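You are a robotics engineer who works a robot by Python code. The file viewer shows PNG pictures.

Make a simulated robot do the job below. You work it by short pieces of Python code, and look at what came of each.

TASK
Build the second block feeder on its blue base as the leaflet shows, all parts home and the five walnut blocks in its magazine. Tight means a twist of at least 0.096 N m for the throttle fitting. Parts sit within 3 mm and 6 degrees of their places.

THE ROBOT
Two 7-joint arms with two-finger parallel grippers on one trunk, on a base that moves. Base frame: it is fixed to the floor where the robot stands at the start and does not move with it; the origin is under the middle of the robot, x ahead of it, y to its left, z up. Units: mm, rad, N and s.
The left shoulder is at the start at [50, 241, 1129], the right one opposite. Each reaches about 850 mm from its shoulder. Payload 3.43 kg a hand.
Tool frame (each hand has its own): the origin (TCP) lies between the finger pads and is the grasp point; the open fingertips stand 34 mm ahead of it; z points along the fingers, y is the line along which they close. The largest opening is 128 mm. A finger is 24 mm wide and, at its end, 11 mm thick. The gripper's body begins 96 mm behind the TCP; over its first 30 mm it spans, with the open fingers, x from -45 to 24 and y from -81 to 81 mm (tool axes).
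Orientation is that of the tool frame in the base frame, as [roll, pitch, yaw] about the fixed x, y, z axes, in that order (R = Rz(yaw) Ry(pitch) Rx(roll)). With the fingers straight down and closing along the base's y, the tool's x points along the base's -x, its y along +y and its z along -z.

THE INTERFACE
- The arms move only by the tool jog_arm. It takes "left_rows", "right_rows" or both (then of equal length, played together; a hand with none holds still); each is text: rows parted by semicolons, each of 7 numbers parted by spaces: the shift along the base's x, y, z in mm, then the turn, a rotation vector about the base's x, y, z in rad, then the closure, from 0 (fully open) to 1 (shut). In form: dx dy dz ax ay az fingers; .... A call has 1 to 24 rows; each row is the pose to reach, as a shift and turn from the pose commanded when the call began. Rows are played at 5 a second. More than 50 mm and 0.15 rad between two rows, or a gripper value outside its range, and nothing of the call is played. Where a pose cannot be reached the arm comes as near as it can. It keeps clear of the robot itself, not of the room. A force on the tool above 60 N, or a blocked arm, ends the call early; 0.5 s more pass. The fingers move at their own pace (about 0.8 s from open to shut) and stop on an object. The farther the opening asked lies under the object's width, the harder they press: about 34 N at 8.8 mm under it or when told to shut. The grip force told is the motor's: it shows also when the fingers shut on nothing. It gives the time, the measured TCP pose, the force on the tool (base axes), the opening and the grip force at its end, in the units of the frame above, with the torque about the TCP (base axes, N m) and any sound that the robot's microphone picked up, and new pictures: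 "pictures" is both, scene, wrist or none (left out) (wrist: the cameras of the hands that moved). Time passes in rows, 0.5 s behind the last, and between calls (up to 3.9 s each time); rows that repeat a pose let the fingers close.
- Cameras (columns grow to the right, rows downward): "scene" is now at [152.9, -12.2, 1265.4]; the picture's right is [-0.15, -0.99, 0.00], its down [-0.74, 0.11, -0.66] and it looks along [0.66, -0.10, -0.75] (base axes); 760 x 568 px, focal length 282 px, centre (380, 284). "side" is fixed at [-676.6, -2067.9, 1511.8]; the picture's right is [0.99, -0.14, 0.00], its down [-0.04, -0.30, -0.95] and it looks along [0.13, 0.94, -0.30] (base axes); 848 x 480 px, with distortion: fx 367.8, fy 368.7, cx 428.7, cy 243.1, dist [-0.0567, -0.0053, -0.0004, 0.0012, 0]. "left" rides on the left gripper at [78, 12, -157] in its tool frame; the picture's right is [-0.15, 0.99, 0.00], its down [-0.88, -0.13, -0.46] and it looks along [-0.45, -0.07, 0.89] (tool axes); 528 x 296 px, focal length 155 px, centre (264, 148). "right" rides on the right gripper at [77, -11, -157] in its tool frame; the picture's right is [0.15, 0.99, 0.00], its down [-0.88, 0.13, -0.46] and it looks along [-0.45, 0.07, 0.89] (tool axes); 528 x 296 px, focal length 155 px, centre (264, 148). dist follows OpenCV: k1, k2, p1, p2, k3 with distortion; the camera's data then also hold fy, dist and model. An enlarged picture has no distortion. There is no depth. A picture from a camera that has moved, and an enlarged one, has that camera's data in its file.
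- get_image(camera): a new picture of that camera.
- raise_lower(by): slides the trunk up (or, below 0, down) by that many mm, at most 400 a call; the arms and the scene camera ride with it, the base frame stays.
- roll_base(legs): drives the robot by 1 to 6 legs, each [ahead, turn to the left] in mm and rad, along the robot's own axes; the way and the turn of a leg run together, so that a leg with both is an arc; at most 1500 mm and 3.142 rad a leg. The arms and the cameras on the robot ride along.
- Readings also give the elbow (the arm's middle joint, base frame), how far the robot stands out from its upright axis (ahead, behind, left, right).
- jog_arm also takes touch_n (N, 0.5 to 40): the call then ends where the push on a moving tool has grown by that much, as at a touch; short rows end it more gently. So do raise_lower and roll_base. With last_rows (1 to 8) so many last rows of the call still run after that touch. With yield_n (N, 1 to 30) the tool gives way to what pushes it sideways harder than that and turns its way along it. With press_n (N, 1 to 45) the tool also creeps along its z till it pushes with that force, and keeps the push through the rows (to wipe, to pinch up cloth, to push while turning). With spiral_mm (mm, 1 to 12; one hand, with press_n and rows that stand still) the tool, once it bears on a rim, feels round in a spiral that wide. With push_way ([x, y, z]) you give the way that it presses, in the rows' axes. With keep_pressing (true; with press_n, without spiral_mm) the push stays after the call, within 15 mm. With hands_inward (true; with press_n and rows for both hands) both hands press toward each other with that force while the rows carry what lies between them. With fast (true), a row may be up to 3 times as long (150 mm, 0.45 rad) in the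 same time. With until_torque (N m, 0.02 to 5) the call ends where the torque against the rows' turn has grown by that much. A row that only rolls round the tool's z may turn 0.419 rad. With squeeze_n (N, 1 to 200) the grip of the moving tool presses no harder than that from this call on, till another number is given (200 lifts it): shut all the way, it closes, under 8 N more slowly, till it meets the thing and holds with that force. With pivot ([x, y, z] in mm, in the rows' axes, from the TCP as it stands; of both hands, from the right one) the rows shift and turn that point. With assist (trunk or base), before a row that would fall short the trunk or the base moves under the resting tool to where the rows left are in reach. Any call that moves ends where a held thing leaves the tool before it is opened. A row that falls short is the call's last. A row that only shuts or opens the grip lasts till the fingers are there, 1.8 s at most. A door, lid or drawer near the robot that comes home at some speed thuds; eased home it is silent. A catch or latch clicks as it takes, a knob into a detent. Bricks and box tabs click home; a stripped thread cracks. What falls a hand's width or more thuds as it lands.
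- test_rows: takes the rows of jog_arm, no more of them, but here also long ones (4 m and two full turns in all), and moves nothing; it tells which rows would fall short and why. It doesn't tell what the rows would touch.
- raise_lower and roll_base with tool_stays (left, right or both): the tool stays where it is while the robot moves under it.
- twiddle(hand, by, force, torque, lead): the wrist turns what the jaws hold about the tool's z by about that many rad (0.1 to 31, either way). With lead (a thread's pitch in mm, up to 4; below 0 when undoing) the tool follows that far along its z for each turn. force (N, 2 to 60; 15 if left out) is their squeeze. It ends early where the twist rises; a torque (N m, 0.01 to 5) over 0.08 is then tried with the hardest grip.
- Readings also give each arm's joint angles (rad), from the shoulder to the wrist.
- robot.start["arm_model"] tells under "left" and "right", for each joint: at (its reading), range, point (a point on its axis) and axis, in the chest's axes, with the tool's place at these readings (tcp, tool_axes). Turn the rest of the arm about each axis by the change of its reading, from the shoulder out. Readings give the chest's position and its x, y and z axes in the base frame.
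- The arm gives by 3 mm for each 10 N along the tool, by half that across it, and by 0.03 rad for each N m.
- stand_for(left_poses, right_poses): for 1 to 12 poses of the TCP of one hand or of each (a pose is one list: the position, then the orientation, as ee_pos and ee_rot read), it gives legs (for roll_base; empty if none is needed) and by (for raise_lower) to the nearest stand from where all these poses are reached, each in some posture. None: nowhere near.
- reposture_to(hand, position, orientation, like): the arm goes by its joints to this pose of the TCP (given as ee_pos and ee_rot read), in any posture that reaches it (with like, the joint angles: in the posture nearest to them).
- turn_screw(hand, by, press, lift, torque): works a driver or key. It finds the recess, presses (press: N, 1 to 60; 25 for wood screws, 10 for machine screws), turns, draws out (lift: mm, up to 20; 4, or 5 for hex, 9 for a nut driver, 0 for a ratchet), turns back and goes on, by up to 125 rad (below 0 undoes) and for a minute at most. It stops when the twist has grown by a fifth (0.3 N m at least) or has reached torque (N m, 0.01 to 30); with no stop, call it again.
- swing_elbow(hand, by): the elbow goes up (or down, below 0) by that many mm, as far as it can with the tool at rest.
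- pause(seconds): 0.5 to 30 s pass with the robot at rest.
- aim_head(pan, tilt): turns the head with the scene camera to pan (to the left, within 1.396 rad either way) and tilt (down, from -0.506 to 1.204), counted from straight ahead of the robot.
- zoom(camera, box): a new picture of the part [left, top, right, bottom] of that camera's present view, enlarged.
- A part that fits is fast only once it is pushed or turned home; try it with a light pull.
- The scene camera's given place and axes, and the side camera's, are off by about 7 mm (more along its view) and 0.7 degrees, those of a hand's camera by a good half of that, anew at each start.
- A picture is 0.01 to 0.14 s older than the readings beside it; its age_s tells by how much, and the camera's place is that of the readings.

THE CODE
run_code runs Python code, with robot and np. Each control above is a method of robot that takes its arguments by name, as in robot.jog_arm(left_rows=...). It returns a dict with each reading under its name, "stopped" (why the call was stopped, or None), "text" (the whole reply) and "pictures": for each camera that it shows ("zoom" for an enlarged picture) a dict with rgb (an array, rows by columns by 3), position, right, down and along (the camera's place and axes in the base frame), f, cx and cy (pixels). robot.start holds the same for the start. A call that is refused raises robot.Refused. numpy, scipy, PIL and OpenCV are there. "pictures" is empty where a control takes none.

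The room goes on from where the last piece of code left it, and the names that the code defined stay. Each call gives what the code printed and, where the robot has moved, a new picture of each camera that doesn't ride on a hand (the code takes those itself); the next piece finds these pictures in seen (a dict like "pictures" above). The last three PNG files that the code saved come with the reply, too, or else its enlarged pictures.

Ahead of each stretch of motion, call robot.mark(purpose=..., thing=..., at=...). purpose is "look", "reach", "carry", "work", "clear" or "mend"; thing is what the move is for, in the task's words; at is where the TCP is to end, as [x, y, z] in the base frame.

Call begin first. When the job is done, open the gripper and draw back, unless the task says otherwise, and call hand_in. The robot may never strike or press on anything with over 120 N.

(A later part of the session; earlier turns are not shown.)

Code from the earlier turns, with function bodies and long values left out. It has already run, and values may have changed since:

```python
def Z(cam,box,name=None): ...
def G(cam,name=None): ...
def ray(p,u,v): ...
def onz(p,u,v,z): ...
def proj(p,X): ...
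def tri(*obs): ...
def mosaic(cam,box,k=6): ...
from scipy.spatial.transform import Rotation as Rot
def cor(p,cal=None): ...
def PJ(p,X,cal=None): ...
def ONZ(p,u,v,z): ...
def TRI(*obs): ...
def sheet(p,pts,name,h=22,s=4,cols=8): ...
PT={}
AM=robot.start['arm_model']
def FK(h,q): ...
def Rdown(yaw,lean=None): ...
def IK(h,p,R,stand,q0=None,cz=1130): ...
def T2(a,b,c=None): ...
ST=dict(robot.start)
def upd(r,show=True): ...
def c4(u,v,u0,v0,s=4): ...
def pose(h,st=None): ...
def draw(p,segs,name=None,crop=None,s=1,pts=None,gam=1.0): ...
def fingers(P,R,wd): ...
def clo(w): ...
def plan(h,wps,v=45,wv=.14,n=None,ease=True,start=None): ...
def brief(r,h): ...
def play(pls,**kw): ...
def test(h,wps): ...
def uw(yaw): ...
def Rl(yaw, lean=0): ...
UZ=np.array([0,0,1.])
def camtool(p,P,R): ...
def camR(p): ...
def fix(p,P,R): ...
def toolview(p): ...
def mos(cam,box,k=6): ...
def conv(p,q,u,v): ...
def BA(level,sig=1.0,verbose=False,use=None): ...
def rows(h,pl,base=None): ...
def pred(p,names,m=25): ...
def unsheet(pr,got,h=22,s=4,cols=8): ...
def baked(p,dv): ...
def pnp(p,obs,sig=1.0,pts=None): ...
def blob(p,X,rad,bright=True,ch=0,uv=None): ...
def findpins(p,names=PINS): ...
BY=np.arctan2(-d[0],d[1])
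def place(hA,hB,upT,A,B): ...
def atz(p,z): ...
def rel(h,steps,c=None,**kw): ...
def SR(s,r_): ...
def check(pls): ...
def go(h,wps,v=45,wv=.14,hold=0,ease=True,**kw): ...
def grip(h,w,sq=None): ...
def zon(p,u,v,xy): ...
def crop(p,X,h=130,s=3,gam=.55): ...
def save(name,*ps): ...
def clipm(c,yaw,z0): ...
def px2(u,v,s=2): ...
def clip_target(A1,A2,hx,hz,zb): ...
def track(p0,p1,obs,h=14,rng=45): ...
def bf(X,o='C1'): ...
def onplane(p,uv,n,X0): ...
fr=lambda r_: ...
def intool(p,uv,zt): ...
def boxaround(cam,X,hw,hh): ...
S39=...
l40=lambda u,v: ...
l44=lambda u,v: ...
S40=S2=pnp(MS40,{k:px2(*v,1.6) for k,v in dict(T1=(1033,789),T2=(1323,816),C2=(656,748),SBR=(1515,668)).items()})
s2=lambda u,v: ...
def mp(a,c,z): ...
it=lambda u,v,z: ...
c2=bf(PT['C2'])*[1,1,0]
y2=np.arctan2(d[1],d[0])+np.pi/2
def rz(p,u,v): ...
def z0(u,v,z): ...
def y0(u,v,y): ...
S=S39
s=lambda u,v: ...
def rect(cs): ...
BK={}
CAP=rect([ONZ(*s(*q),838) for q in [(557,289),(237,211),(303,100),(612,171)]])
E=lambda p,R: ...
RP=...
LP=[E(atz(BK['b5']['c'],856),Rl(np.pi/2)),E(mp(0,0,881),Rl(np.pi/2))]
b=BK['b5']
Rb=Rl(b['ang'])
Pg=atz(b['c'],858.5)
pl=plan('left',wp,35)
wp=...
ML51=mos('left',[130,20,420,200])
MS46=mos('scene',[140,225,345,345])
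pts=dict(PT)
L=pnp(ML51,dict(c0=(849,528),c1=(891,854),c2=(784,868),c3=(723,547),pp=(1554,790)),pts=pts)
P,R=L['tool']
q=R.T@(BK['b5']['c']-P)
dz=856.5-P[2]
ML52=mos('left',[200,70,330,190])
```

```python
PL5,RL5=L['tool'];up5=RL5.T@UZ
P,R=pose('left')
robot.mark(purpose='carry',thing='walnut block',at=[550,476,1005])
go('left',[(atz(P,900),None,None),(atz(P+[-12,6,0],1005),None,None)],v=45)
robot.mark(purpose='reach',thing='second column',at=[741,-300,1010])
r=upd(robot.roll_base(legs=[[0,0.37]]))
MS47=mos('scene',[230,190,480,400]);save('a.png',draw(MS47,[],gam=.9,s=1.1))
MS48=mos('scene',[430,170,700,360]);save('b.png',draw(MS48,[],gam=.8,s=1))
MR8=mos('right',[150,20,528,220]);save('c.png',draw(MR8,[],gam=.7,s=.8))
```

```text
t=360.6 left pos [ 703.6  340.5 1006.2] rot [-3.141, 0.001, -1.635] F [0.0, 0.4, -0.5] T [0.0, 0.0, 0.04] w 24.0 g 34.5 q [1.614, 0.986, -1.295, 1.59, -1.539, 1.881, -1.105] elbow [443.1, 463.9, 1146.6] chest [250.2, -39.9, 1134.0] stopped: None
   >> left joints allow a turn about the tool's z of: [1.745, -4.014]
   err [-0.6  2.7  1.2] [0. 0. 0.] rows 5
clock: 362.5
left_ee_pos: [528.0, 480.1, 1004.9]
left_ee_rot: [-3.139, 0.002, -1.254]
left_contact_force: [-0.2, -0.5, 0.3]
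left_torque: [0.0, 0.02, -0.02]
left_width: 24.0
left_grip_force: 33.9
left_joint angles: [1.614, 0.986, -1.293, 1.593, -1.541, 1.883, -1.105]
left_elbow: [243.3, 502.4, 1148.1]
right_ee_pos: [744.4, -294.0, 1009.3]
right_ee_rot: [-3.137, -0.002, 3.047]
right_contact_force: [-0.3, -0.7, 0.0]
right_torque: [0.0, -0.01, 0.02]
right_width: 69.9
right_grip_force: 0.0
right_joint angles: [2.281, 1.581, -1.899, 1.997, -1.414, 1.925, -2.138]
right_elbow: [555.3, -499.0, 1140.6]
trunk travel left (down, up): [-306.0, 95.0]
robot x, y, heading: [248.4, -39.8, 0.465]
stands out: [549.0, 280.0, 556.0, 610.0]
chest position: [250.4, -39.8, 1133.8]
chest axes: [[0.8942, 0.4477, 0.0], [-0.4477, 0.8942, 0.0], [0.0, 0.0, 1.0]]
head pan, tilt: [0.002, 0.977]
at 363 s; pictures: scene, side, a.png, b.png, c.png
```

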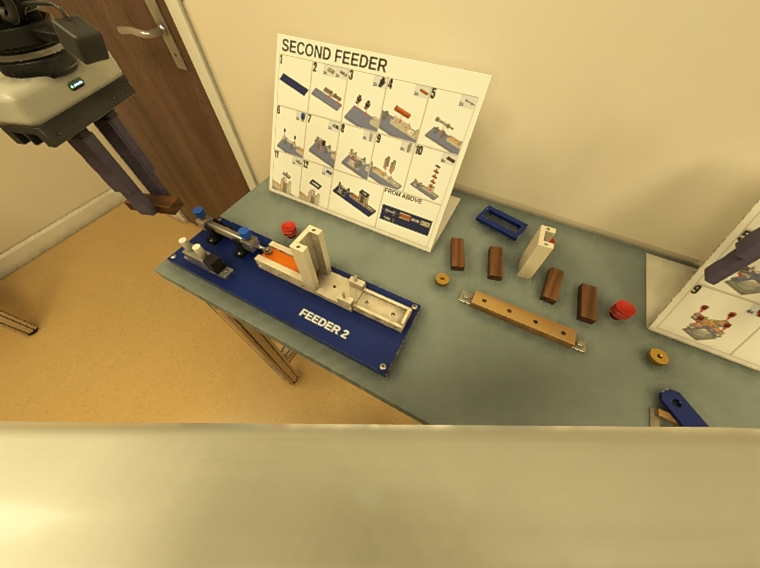

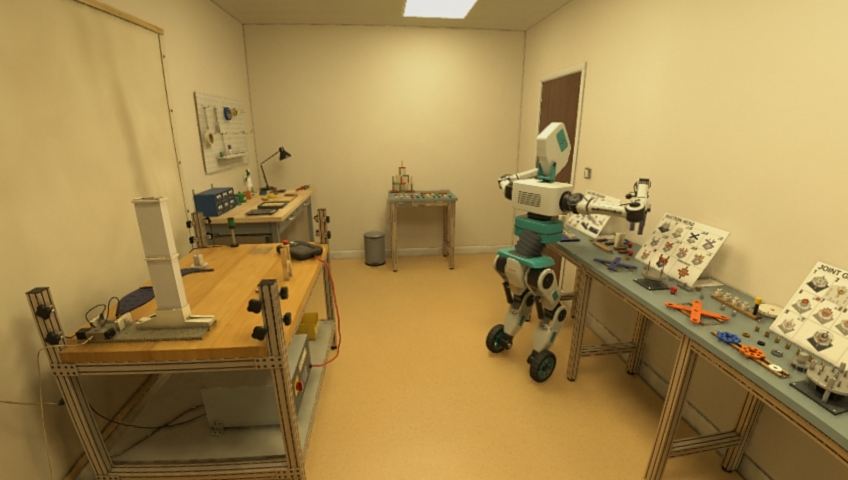

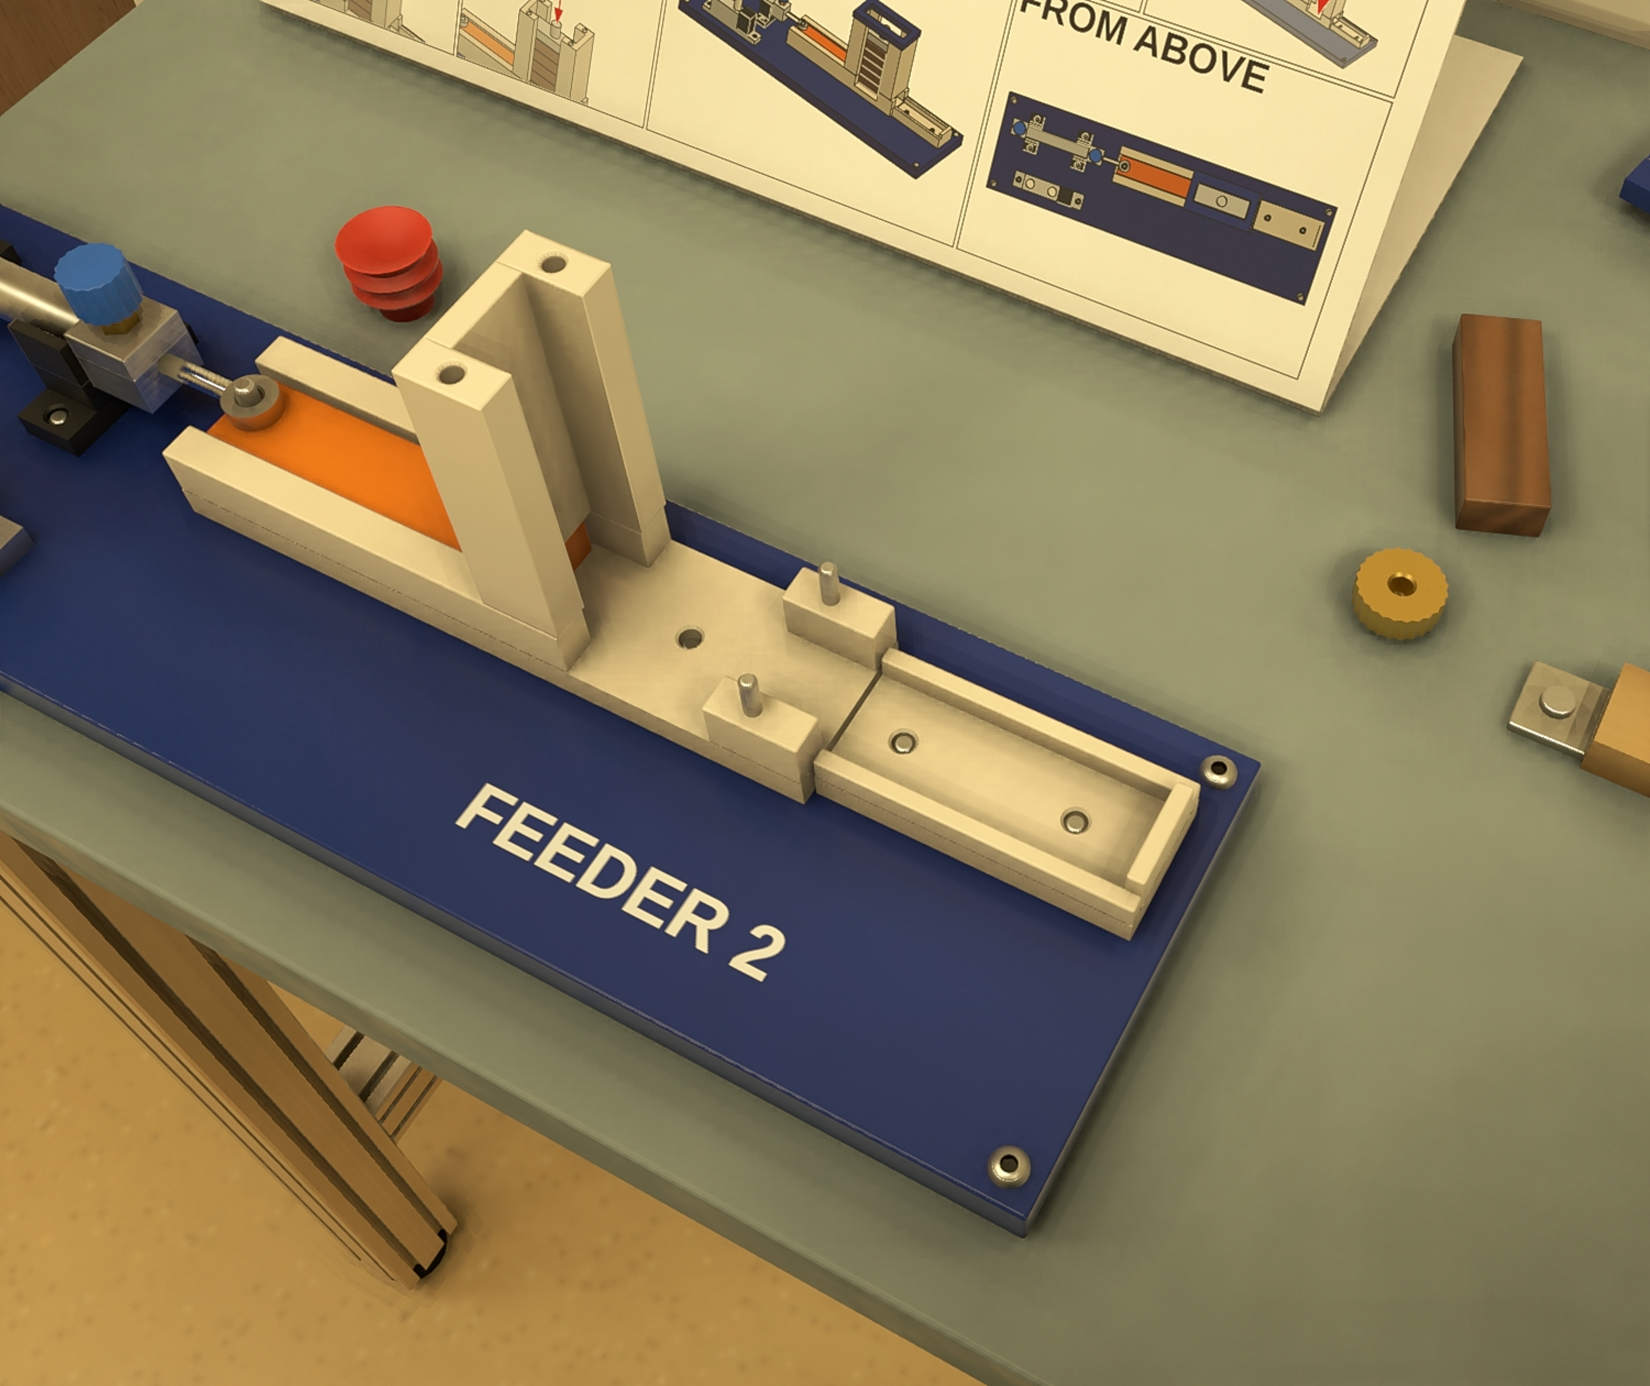

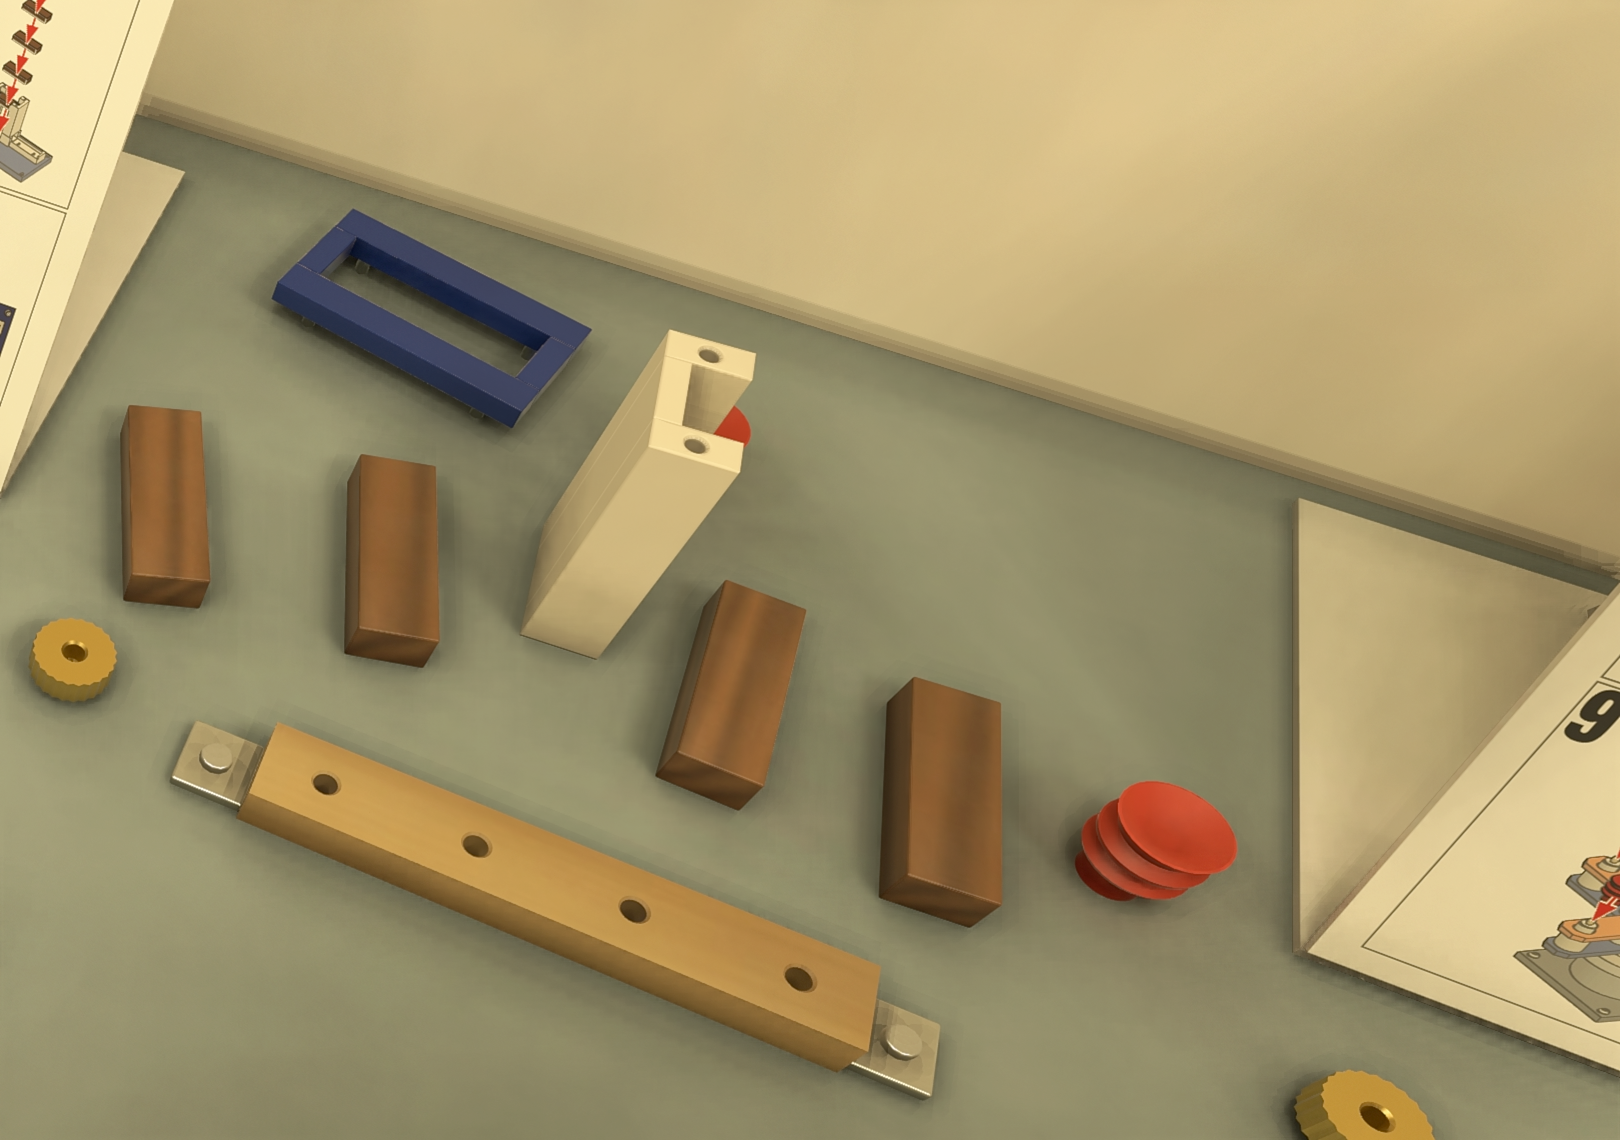

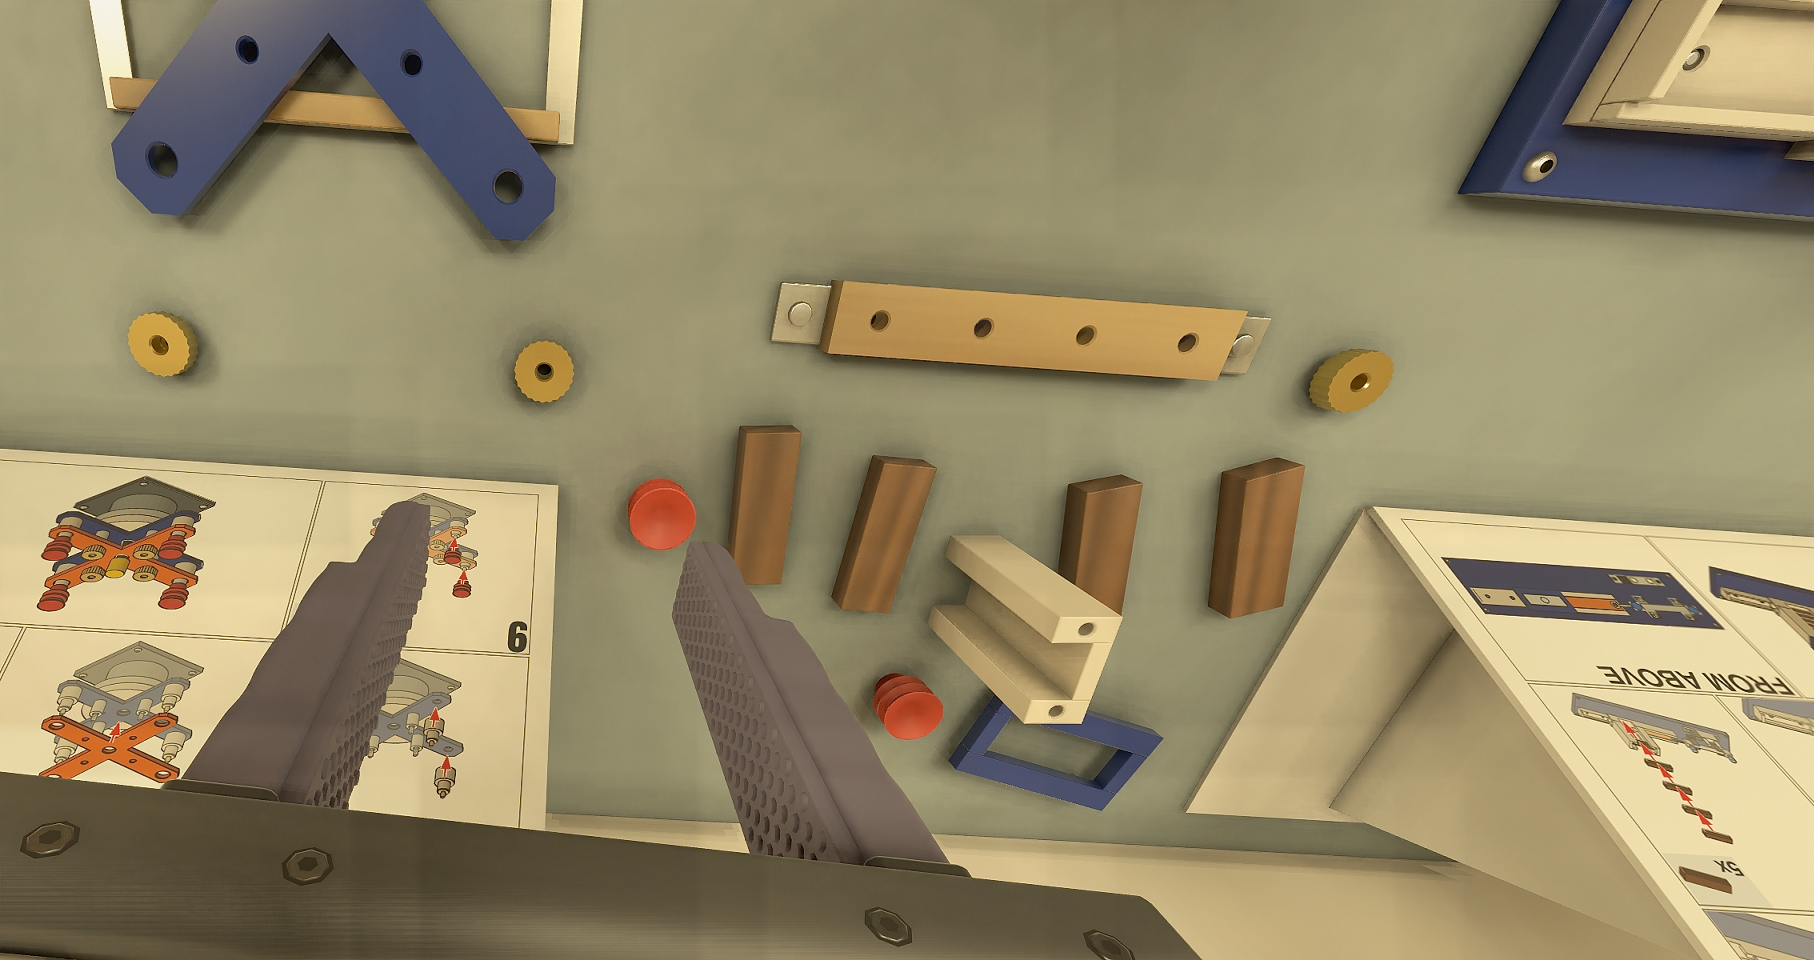

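```python
S47=pnp(MS47,{k:px2(*v,1.1) for k,v in dict(T1=(904,743),T2=(1075,822),SBR=(1218,768),SFR=(1009,1163),RF=(828,567),RN=(747,680),B1=(57,417),K2=(92,265),nut=(1402,583),rs1=(1556,699)).items()})
S48=pnp(MS48,dict(rs1=(215,756),rs2=(903,1041),rh1=(326,784),rh3=(477,845),rh2=(634,911),nut=(74,651),col2a=(709,355),col2b=(695,446)))
R8=pnp(MR8,{k:px2(*v,.8) for k,v in dict(rs2=(799,313),rh2=(984,327),rh3=(1086,334),rh1=(1187,342),nut=(1360,381),col2a=(1056,711),col2b=(1086,629),T2=(1693,58),SBR=(1546,165)).items()})
print(R8['tool'][0],pose('right')[0])
print([bf(ONZ(S47,*px2(*q,1.1),951))-c2 for q in [(553,264),(451,374)]])
for a,b in [((353,209),(1163,735)),((591,329),(948,763)),((274,287),None),((519,414),None)]: pass
print('cap',TRI((S48,353,209),(R8,*px2(1102,810,.8)),(S39,*px2(303,100,1.3))),TRI((S48,591,329),(R8,*px2(948,763,.8)),(S39,*px2(612,171,1.3))),TRI((S48,275,285),(R8,*px2(1163,735,.8)),(S39,*px2(237,211,1.3))))
Rc=Rl(y2-np.pi);Pg=atz((PT['col2a']+PT['col2b'])/2,905)
P,R=pose('right')
wpA=[(atz(P*.08+Pg*.92,975),Rc,clo(72)),(atz(Pg,950),Rc,clo(72)),(Pg,Rc,clo(72))]
Pc=mp(-34,0,947)
wpB=[(atz(Pg,935),None,None),(atz(Pg*.75+Pc*.25,990),Rl(-.7),None),(atz(Pg*.4+Pc*.6,995),Rl(.6),None),(atz(Pg*.1+Pc*.9,995),Rl(np.pi/2+BY),None),(Pc,None,None)]
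try: check({'right':plan('right',wpA+wpB,45)});print('ok')
except Exception as e: print(e)
```

```text
pnp scene dv [-0.08  0.21 -0.42] [-0.48  1.45 -0.75] res {'T1': [-0.1, -0.1], 'T2': [0.3, 0.5], 'SBR': [0.6, -1.4], 'SFR': [-0.2, -1.4], 'RF': [-0.8, 0.6], 'RN': [-0.8, 0.2], 'B1': [1.4, -0.2], 'K2': [-1.4, 0.7], 'nut': [0.3, -0.4], 'rs1': [0.9, 2.0]}
pnp scene dv [ 0.75 -0.1   0.22] [-0.1   0.69 -0.82] res {'rs1': [-0.3, 3.2], 'rs2': [-0.0, -0.5], 'rh1': [-0.2, -0.3], 'rh3': [-0.4, -0.7], 'rh2': [0.5, -1.2], 'nut': [-0.1, 0.1], 'col2a': [0.5, 0.4], 'col2b': [0.2, 0.3]}
pnp right dv [-0.18  0.18  0.44] [-0.47 -0.03  0.29] res {'rs2': [0.3, 0.1], 'rh2': [-0.6, -0.1], 'rh3': [0.4, 1.1], 'rh1': [2.1, -1.1], 'nut': [1.9, 0.0], 'col2a': [-1.7, 0.6], 'col2b': [-0.6, -0.2], 'T2': [-4.3, 0.2], 'SBR': [1.2, -0.6]}
[ 744.79 -294.53 1009.12] [ 744.4 -294.  1009.3]
[array([ 33.9 ,  19.39, 951.  ]), array([ 33.87, -19.23, 951.  ])]
cap (array([939.18,  29.24, 838.95]), [0.0, 0.2, 0.2]) (array([916.38, -63.4 , 835.87]), [1.4, 2.7, 1.3]) (array([887.4 ,  43.24, 837.97]), [0.7, 0.3, 0.9])
ok
at 363 s; pictures: scene, side
```

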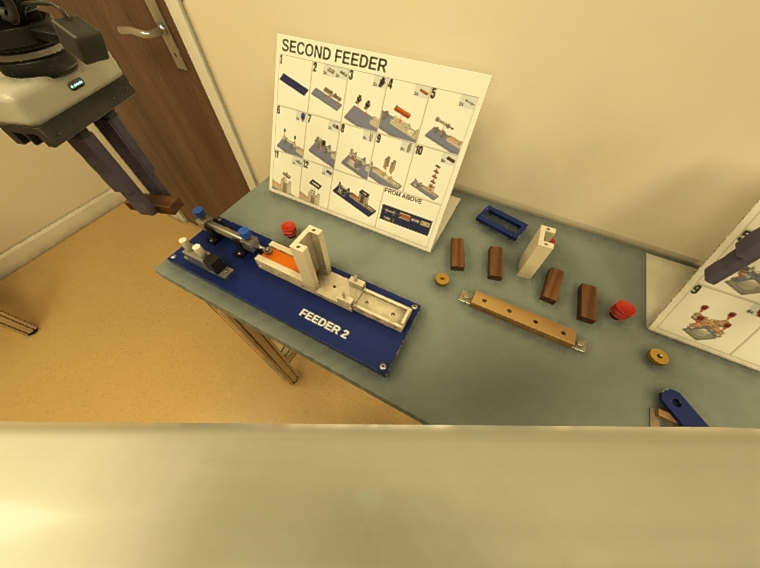

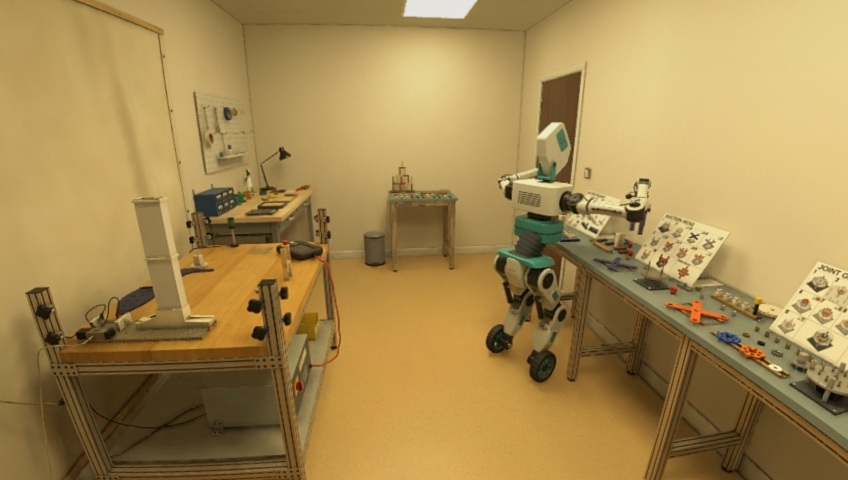

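```python
robot.mark(purpose='reach',thing='second column',at=Pg.tolist())
r=go('right',wpA,v=40)
MR9=mos('right',[130,10,420,200])
save('a.png',draw(MR9,[],gam=.8,s=1))
```

```text
t=365.7 right pos [809.2 -83.3 904.7] rot [-3.14, 0.001, 1.624] F [-0.3, -0.3, 0.4] T [0.04, 0.01, 0.0] w 71.2 g 0.0 q [1.911, 0.895, -2.023, 1.698, -1.379, 1.37, -0.426] elbow [684.9, -349.8, 1197.7] chest [251.2, -39.9, 1137.1] stopped: None
   >> right joints allow a turn about the tool's z of: [3.491, -2.618]
   err [-0.55 -0.8  -0.3 ] [-1.08  1.54  4.4 ] rows 14
at 366 s; pictures: scene, side, a.png
```

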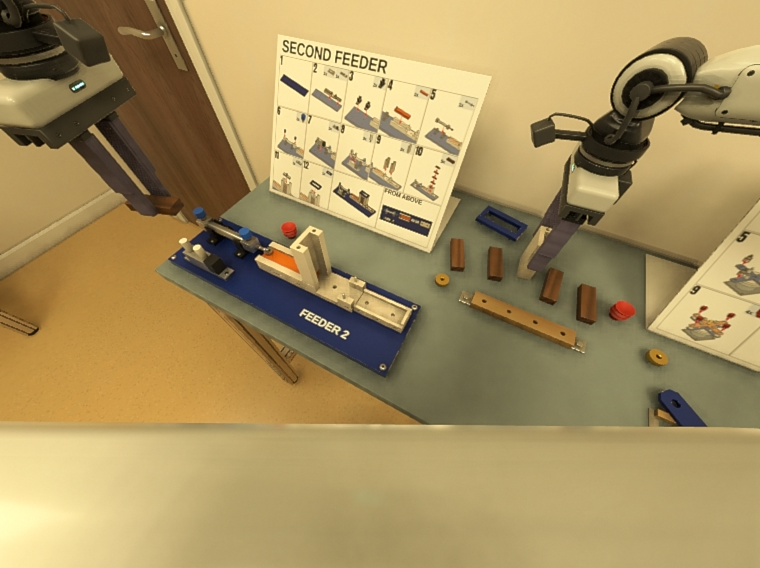

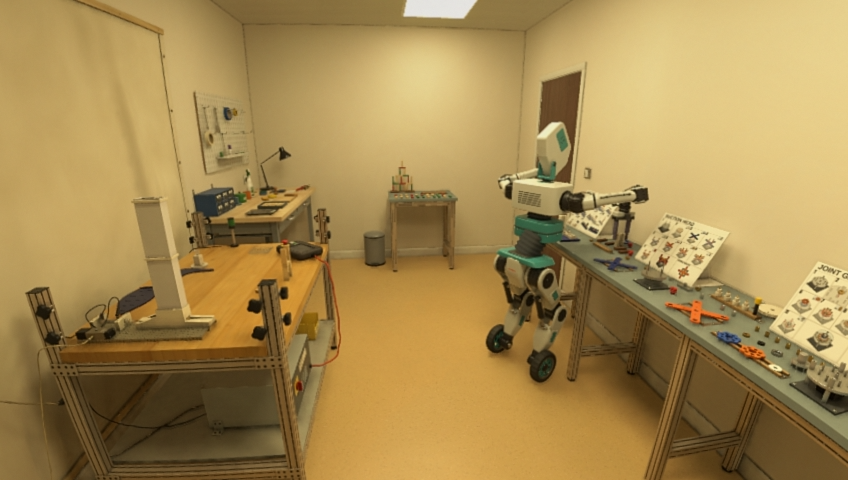

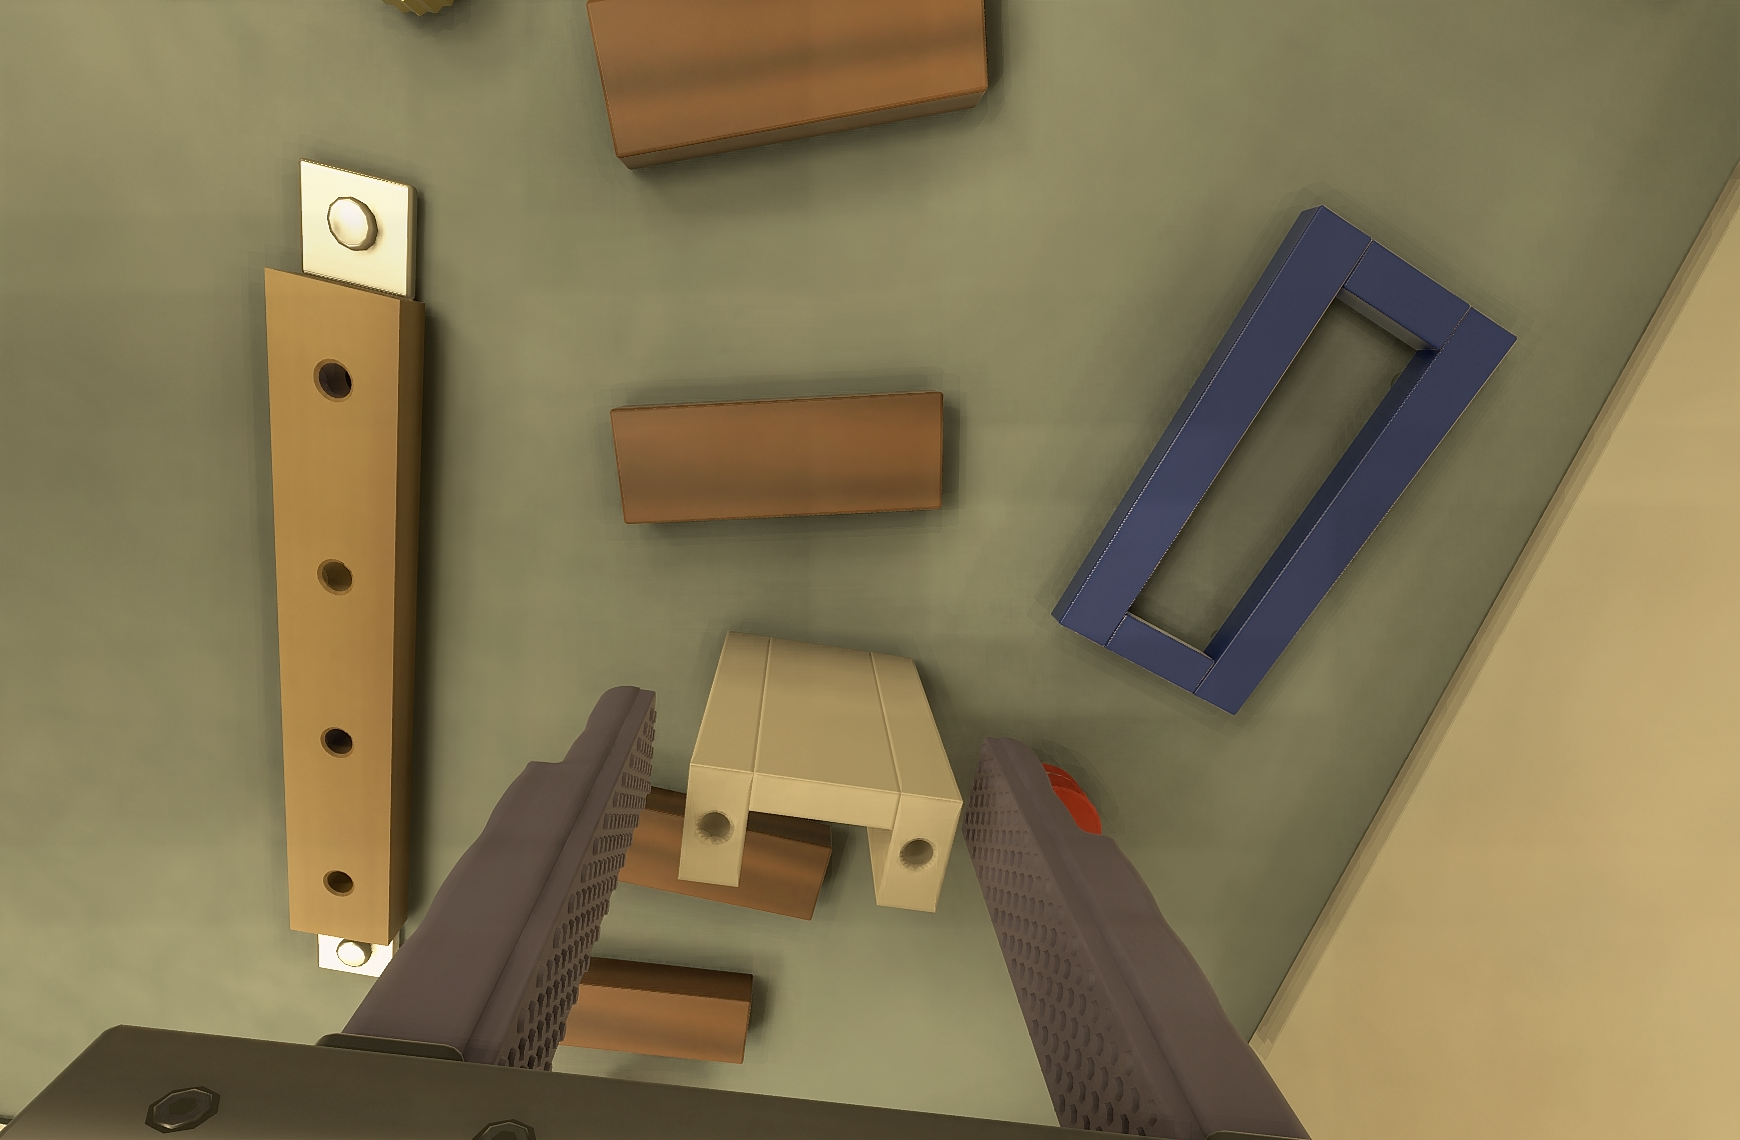

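```python
R9=L=pnp(MR9,dict(col2b=(715,826),col2a=(916,853),rh1=(333,379),rh3=(334,576),rh2=(337,741),rs2=(350,952)))
P,R=L['tool'];qa,qb=R.T@(PT['col2a']-P),R.T@(PT['col2b']-P);print(P,qa,qb);Rpick=R
cs=[TRI((R9,1062,623),(S48,519,414),(S39,*px2(557,289,1.3))),TRI((R9,1322,206),(S48,275,285),(S39,*px2(237,211,1.3))),TRI((R9,1516,339),(S48,353,209),(S39,*px2(303,100,1.3))),TRI((R9,1235,715),(S48,591,329),(S39,*px2(612,171,1.3)))]
print(cs);CAP=rect([c[0] for c in cs]);print(CAP)
print('under',TRI((R9,1051,614),(S48,513,428),(S39,*px2(555,311,1.3))),TRI((R9,1303,211),(S48,273,298),(S39,*px2(237,234,1.3))))
print('b2',rect([ONZ(R9,*q,835) for q in [(611,410),(943,392),(940,508),(625,523)]]))
off=(qa[1]+qb[1])/2
if abs(off)>.8: rel('right',[tuple(R[:,1]*off)])
grip('right',30,200)
MR10=mos('right',[190,80,340,190]);save('a.png',draw(MR10,[],gam=.8,s=1.5))
```

```text
pnp right dv [ 0.41  0.55 -0.99] [-0.18  1.54 -2.38] res {'col2b': [-2.0, -0.7], 'col2a': [2.1, 0.2], 'rh1': [-1.5, 0.4], 'rh3': [1.3, 0.0], 'rh2': [-1.2, 0.1], 'rs2': [2.5, 0.2]}
[809.81 -82.79 905.69] [ 0.15 19.42 -3.85] [  0.44 -19.53  -3.76]
[(array([865.7 , -48.92, 835.79]), [0.0, 0.6, 0.6]), (array([889.8 ,  43.7 , 836.21]), [0.4, 0.7, 0.8]), (array([940.7 ,  29.49, 837.74]), [0.4, 0.2, 0.2]), (array([916.81, -62.79, 837.07]), [0.2, 0.1, 0.3])]
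{'c': array([903.25,  -9.63, 836.7 ]), 'ang': np.float64(1.3168804403036156), 'L': np.float64(95.51459305073547), 'W': np.float64(52.9159005229526), 'cs': array([[865.7 , -48.92, 835.79],
       [889.8 ,  43.7 , 836.21],
       [940.7 ,  29.49, 837.74],
       [916.81, -62.79, 837.07]])}
under (array([864.27, -48.93, 829.71]), [0.4, 0.3, 0.2]) (array([888.85,  43.3 , 830.  ]), [0.5, 0.5, 0.3])
b2 {'c': array([790.  , -25.93, 835.  ]), 'ang': np.float64(0.2485173795941981), 'L': np.float64(74.44462058221877), 'W': np.float64(24.59169542984752), 'cs': array([[750.99, -23.21, 835.  ],
       [823.14,  -4.77, 835.  ],
       [829.03, -28.78, 835.  ],
       [756.86, -46.95, 835.  ]])}
t=366.9 right pos [808.8 -82.9 905.7] rot [-3.14, 0.002, 1.618] F [-0.5, 0.1, -1.1] T [0.02, 0.01, -0.04] w 49.5 g 33.5 q [1.913, 0.895, -2.023, 1.698, -1.379, 1.37, -0.421] elbow [684.9, -349.8, 1197.7] chest [251.1, -39.9, 1137.1] stopped: None
   >> right joints allow a turn about the tool's z of: [3.491, -2.618]
at 367 s; pictures: scene, side, a.png
```

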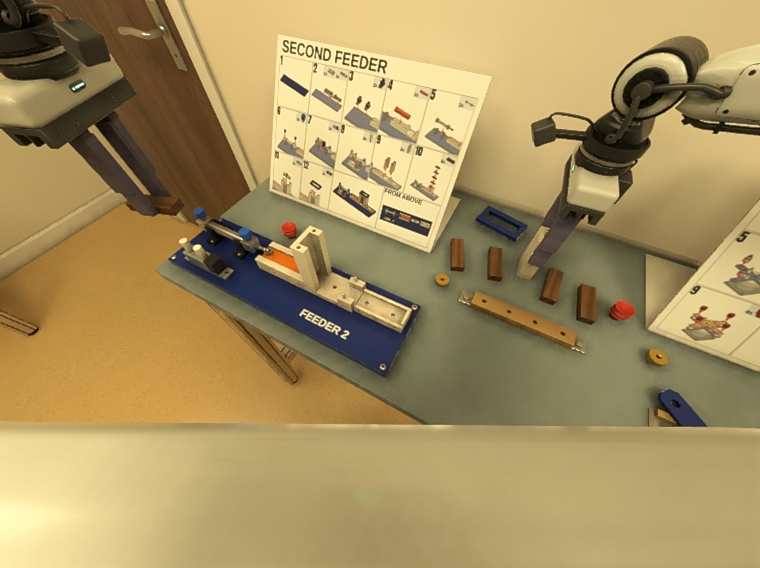

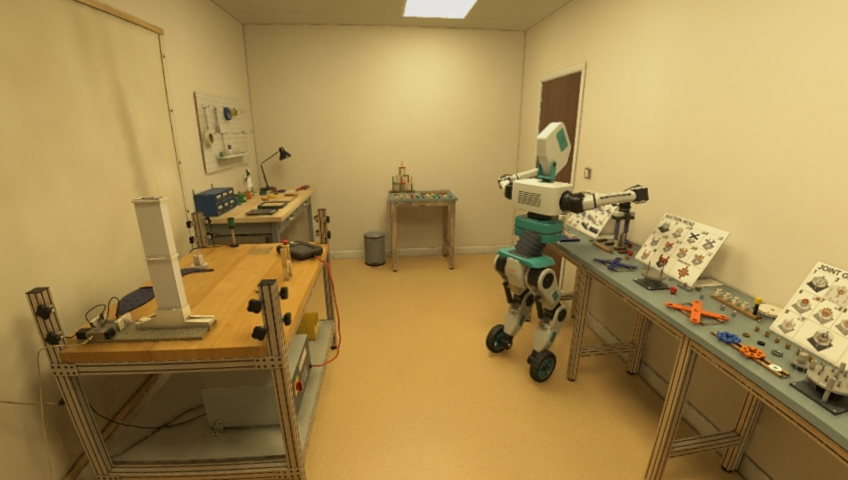

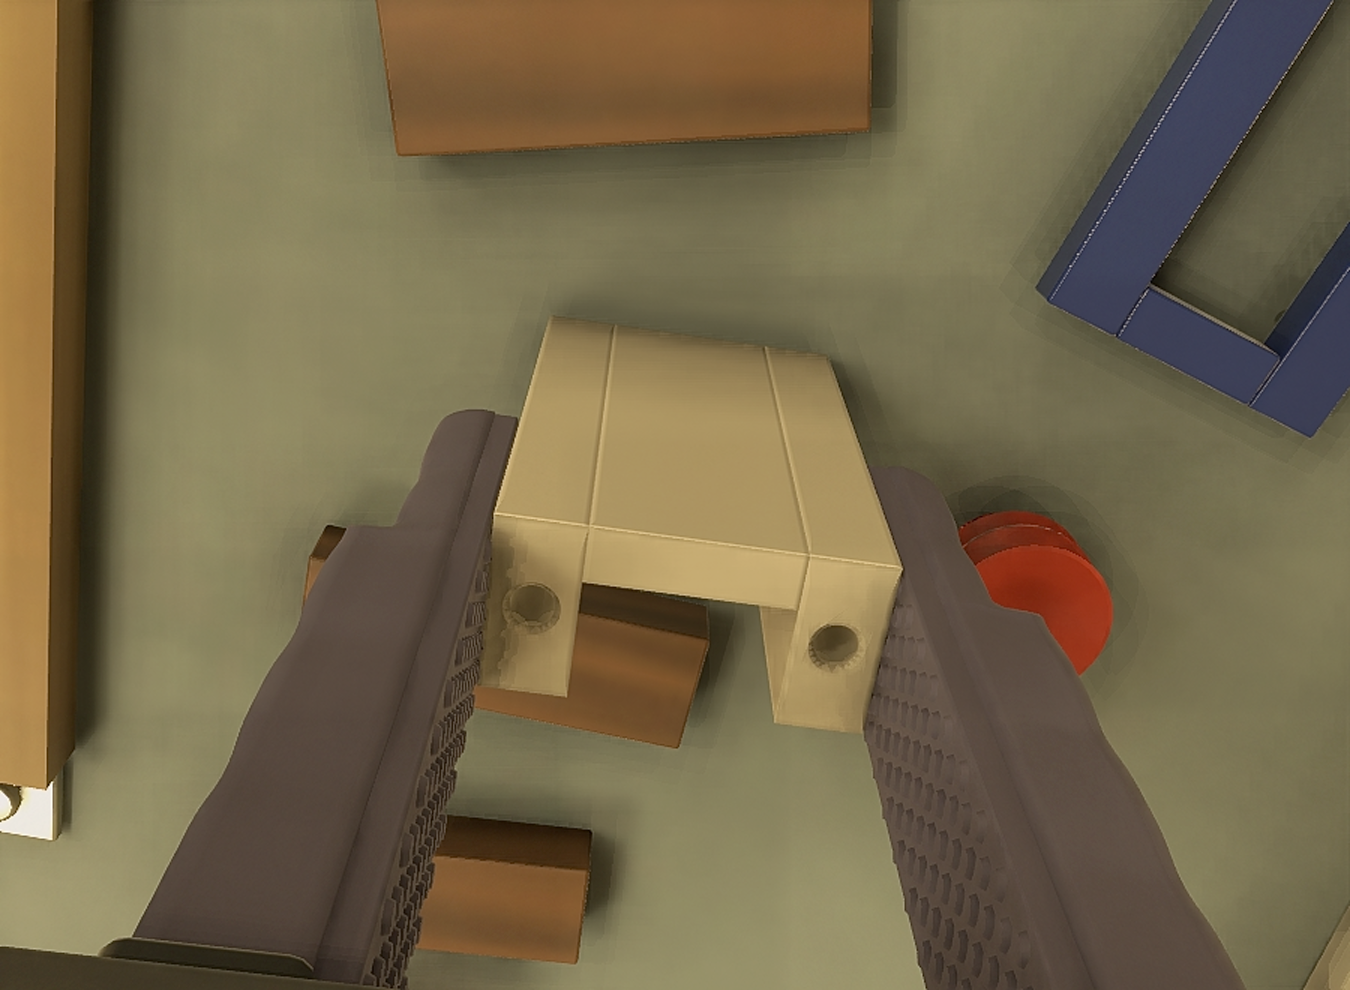

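```python
it=lambda u,v,z:intool(MR10,px2(u,v,1.5),z)
for z in (-3.8,-2,0): print(z,it(531,608,z),it(834,647,z),it(496,514,z),it(902,568,z))
ta,tb=it(531,608,-3.3),it(834,647,-3.3);tfa,tfb=it(496,514,-3.3),it(902,568,-3.3);bfa,bfb=it(552,317,86.5),it(828,355,86.5);print(bfa,bfb)
upv=(tfa+tfb-bfa-bfb)/2;upv/=np.linalg.norm(upv);print('up',upv*1000,Rpick.T@UZ*1000)
up=(upv+Rpick.T@UZ)/2
ba,bb=ta-up*89.8,tb-up*89.8
Pc,Rc=place(ba,bb,up,atz(PT['RF'],861),atz(PT['RN'],861));print(Pc,Rot.from_matrix(Rc).as_euler('xyz'))
P,R=pose('right');Ph=Pc+[0,0,24]
assert abs(Rot.from_matrix(Rc@Rl(np.pi/2).T).magnitude())<.1
wpB=[(atz(P,935),None,None),(atz(P*.8+Pc*.2,985),Rl(-.8),None),(atz(P*.5+Pc*.5+[0,-15,0],995),Rl(.5),None),(atz(Pc+[12,-32,0],993),Rc,None),(Ph+[0,-1,10],Rc,None),(Ph,Rc,None)]
robot.mark(purpose='carry',thing='second column',at=Pc.tolist())
r=go('right',wpB,v=35)
MR11=mos('right',[150,0,400,200]);MS49=mos('scene',[260,210,430,350])
save('a.png',draw(MR11,[],gam=.9,s=1));save('b.png',draw(MS49,[],s=1.5,gam=.9))
```

```text
-3.8 [  0.52 -19.38  -3.8 ] [ 0.5  18.92 -3.8 ] [ 12.51 -24.81  -3.8 ] [12.49 24.97 -3.8 ]
-2 [ -0.42 -19.44  -2.  ] [-0.43 19.31 -2.  ] [ 11.71 -24.93  -2.  ] [11.7  25.43 -2.  ]
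0 [ -1.45 -19.51   0.  ] [-1.47 19.74  0.  ] [ 10.83 -25.07   0.  ] [10.81 25.94  0.  ]
[ 12.03 -24.43  86.5 ] [12.27 25.48 86.5 ]
up [   1.42   -4.45 -999.99] [    0.33    -2.49 -1000.  ]
[588.85 183.29 947.5 ] [ 3.14 -0.   -1.59]
t=373.1 right pos [589.7 183.2 972.3] rot [3.139, 0.006, -1.585] F [-0.3, 0.1, -1.0] T [0.0, 0.02, 0.01] w 49.5 g 34.0 q [1.845, 0.094, -1.642, 1.569, -1.297, 1.522, -2.775] elbow [674.5, -110.5, 1214.6] chest [250.8, -39.9, 1132.6] stopped: None
   >> right joints allow a turn about the tool's z of: [6.109, -0.175]
   err [ 0.85 -0.09  0.8 ] [6.91 2.48 2.75] rows 26
at 373 s; pictures: scene, side, a.png, b.png
```

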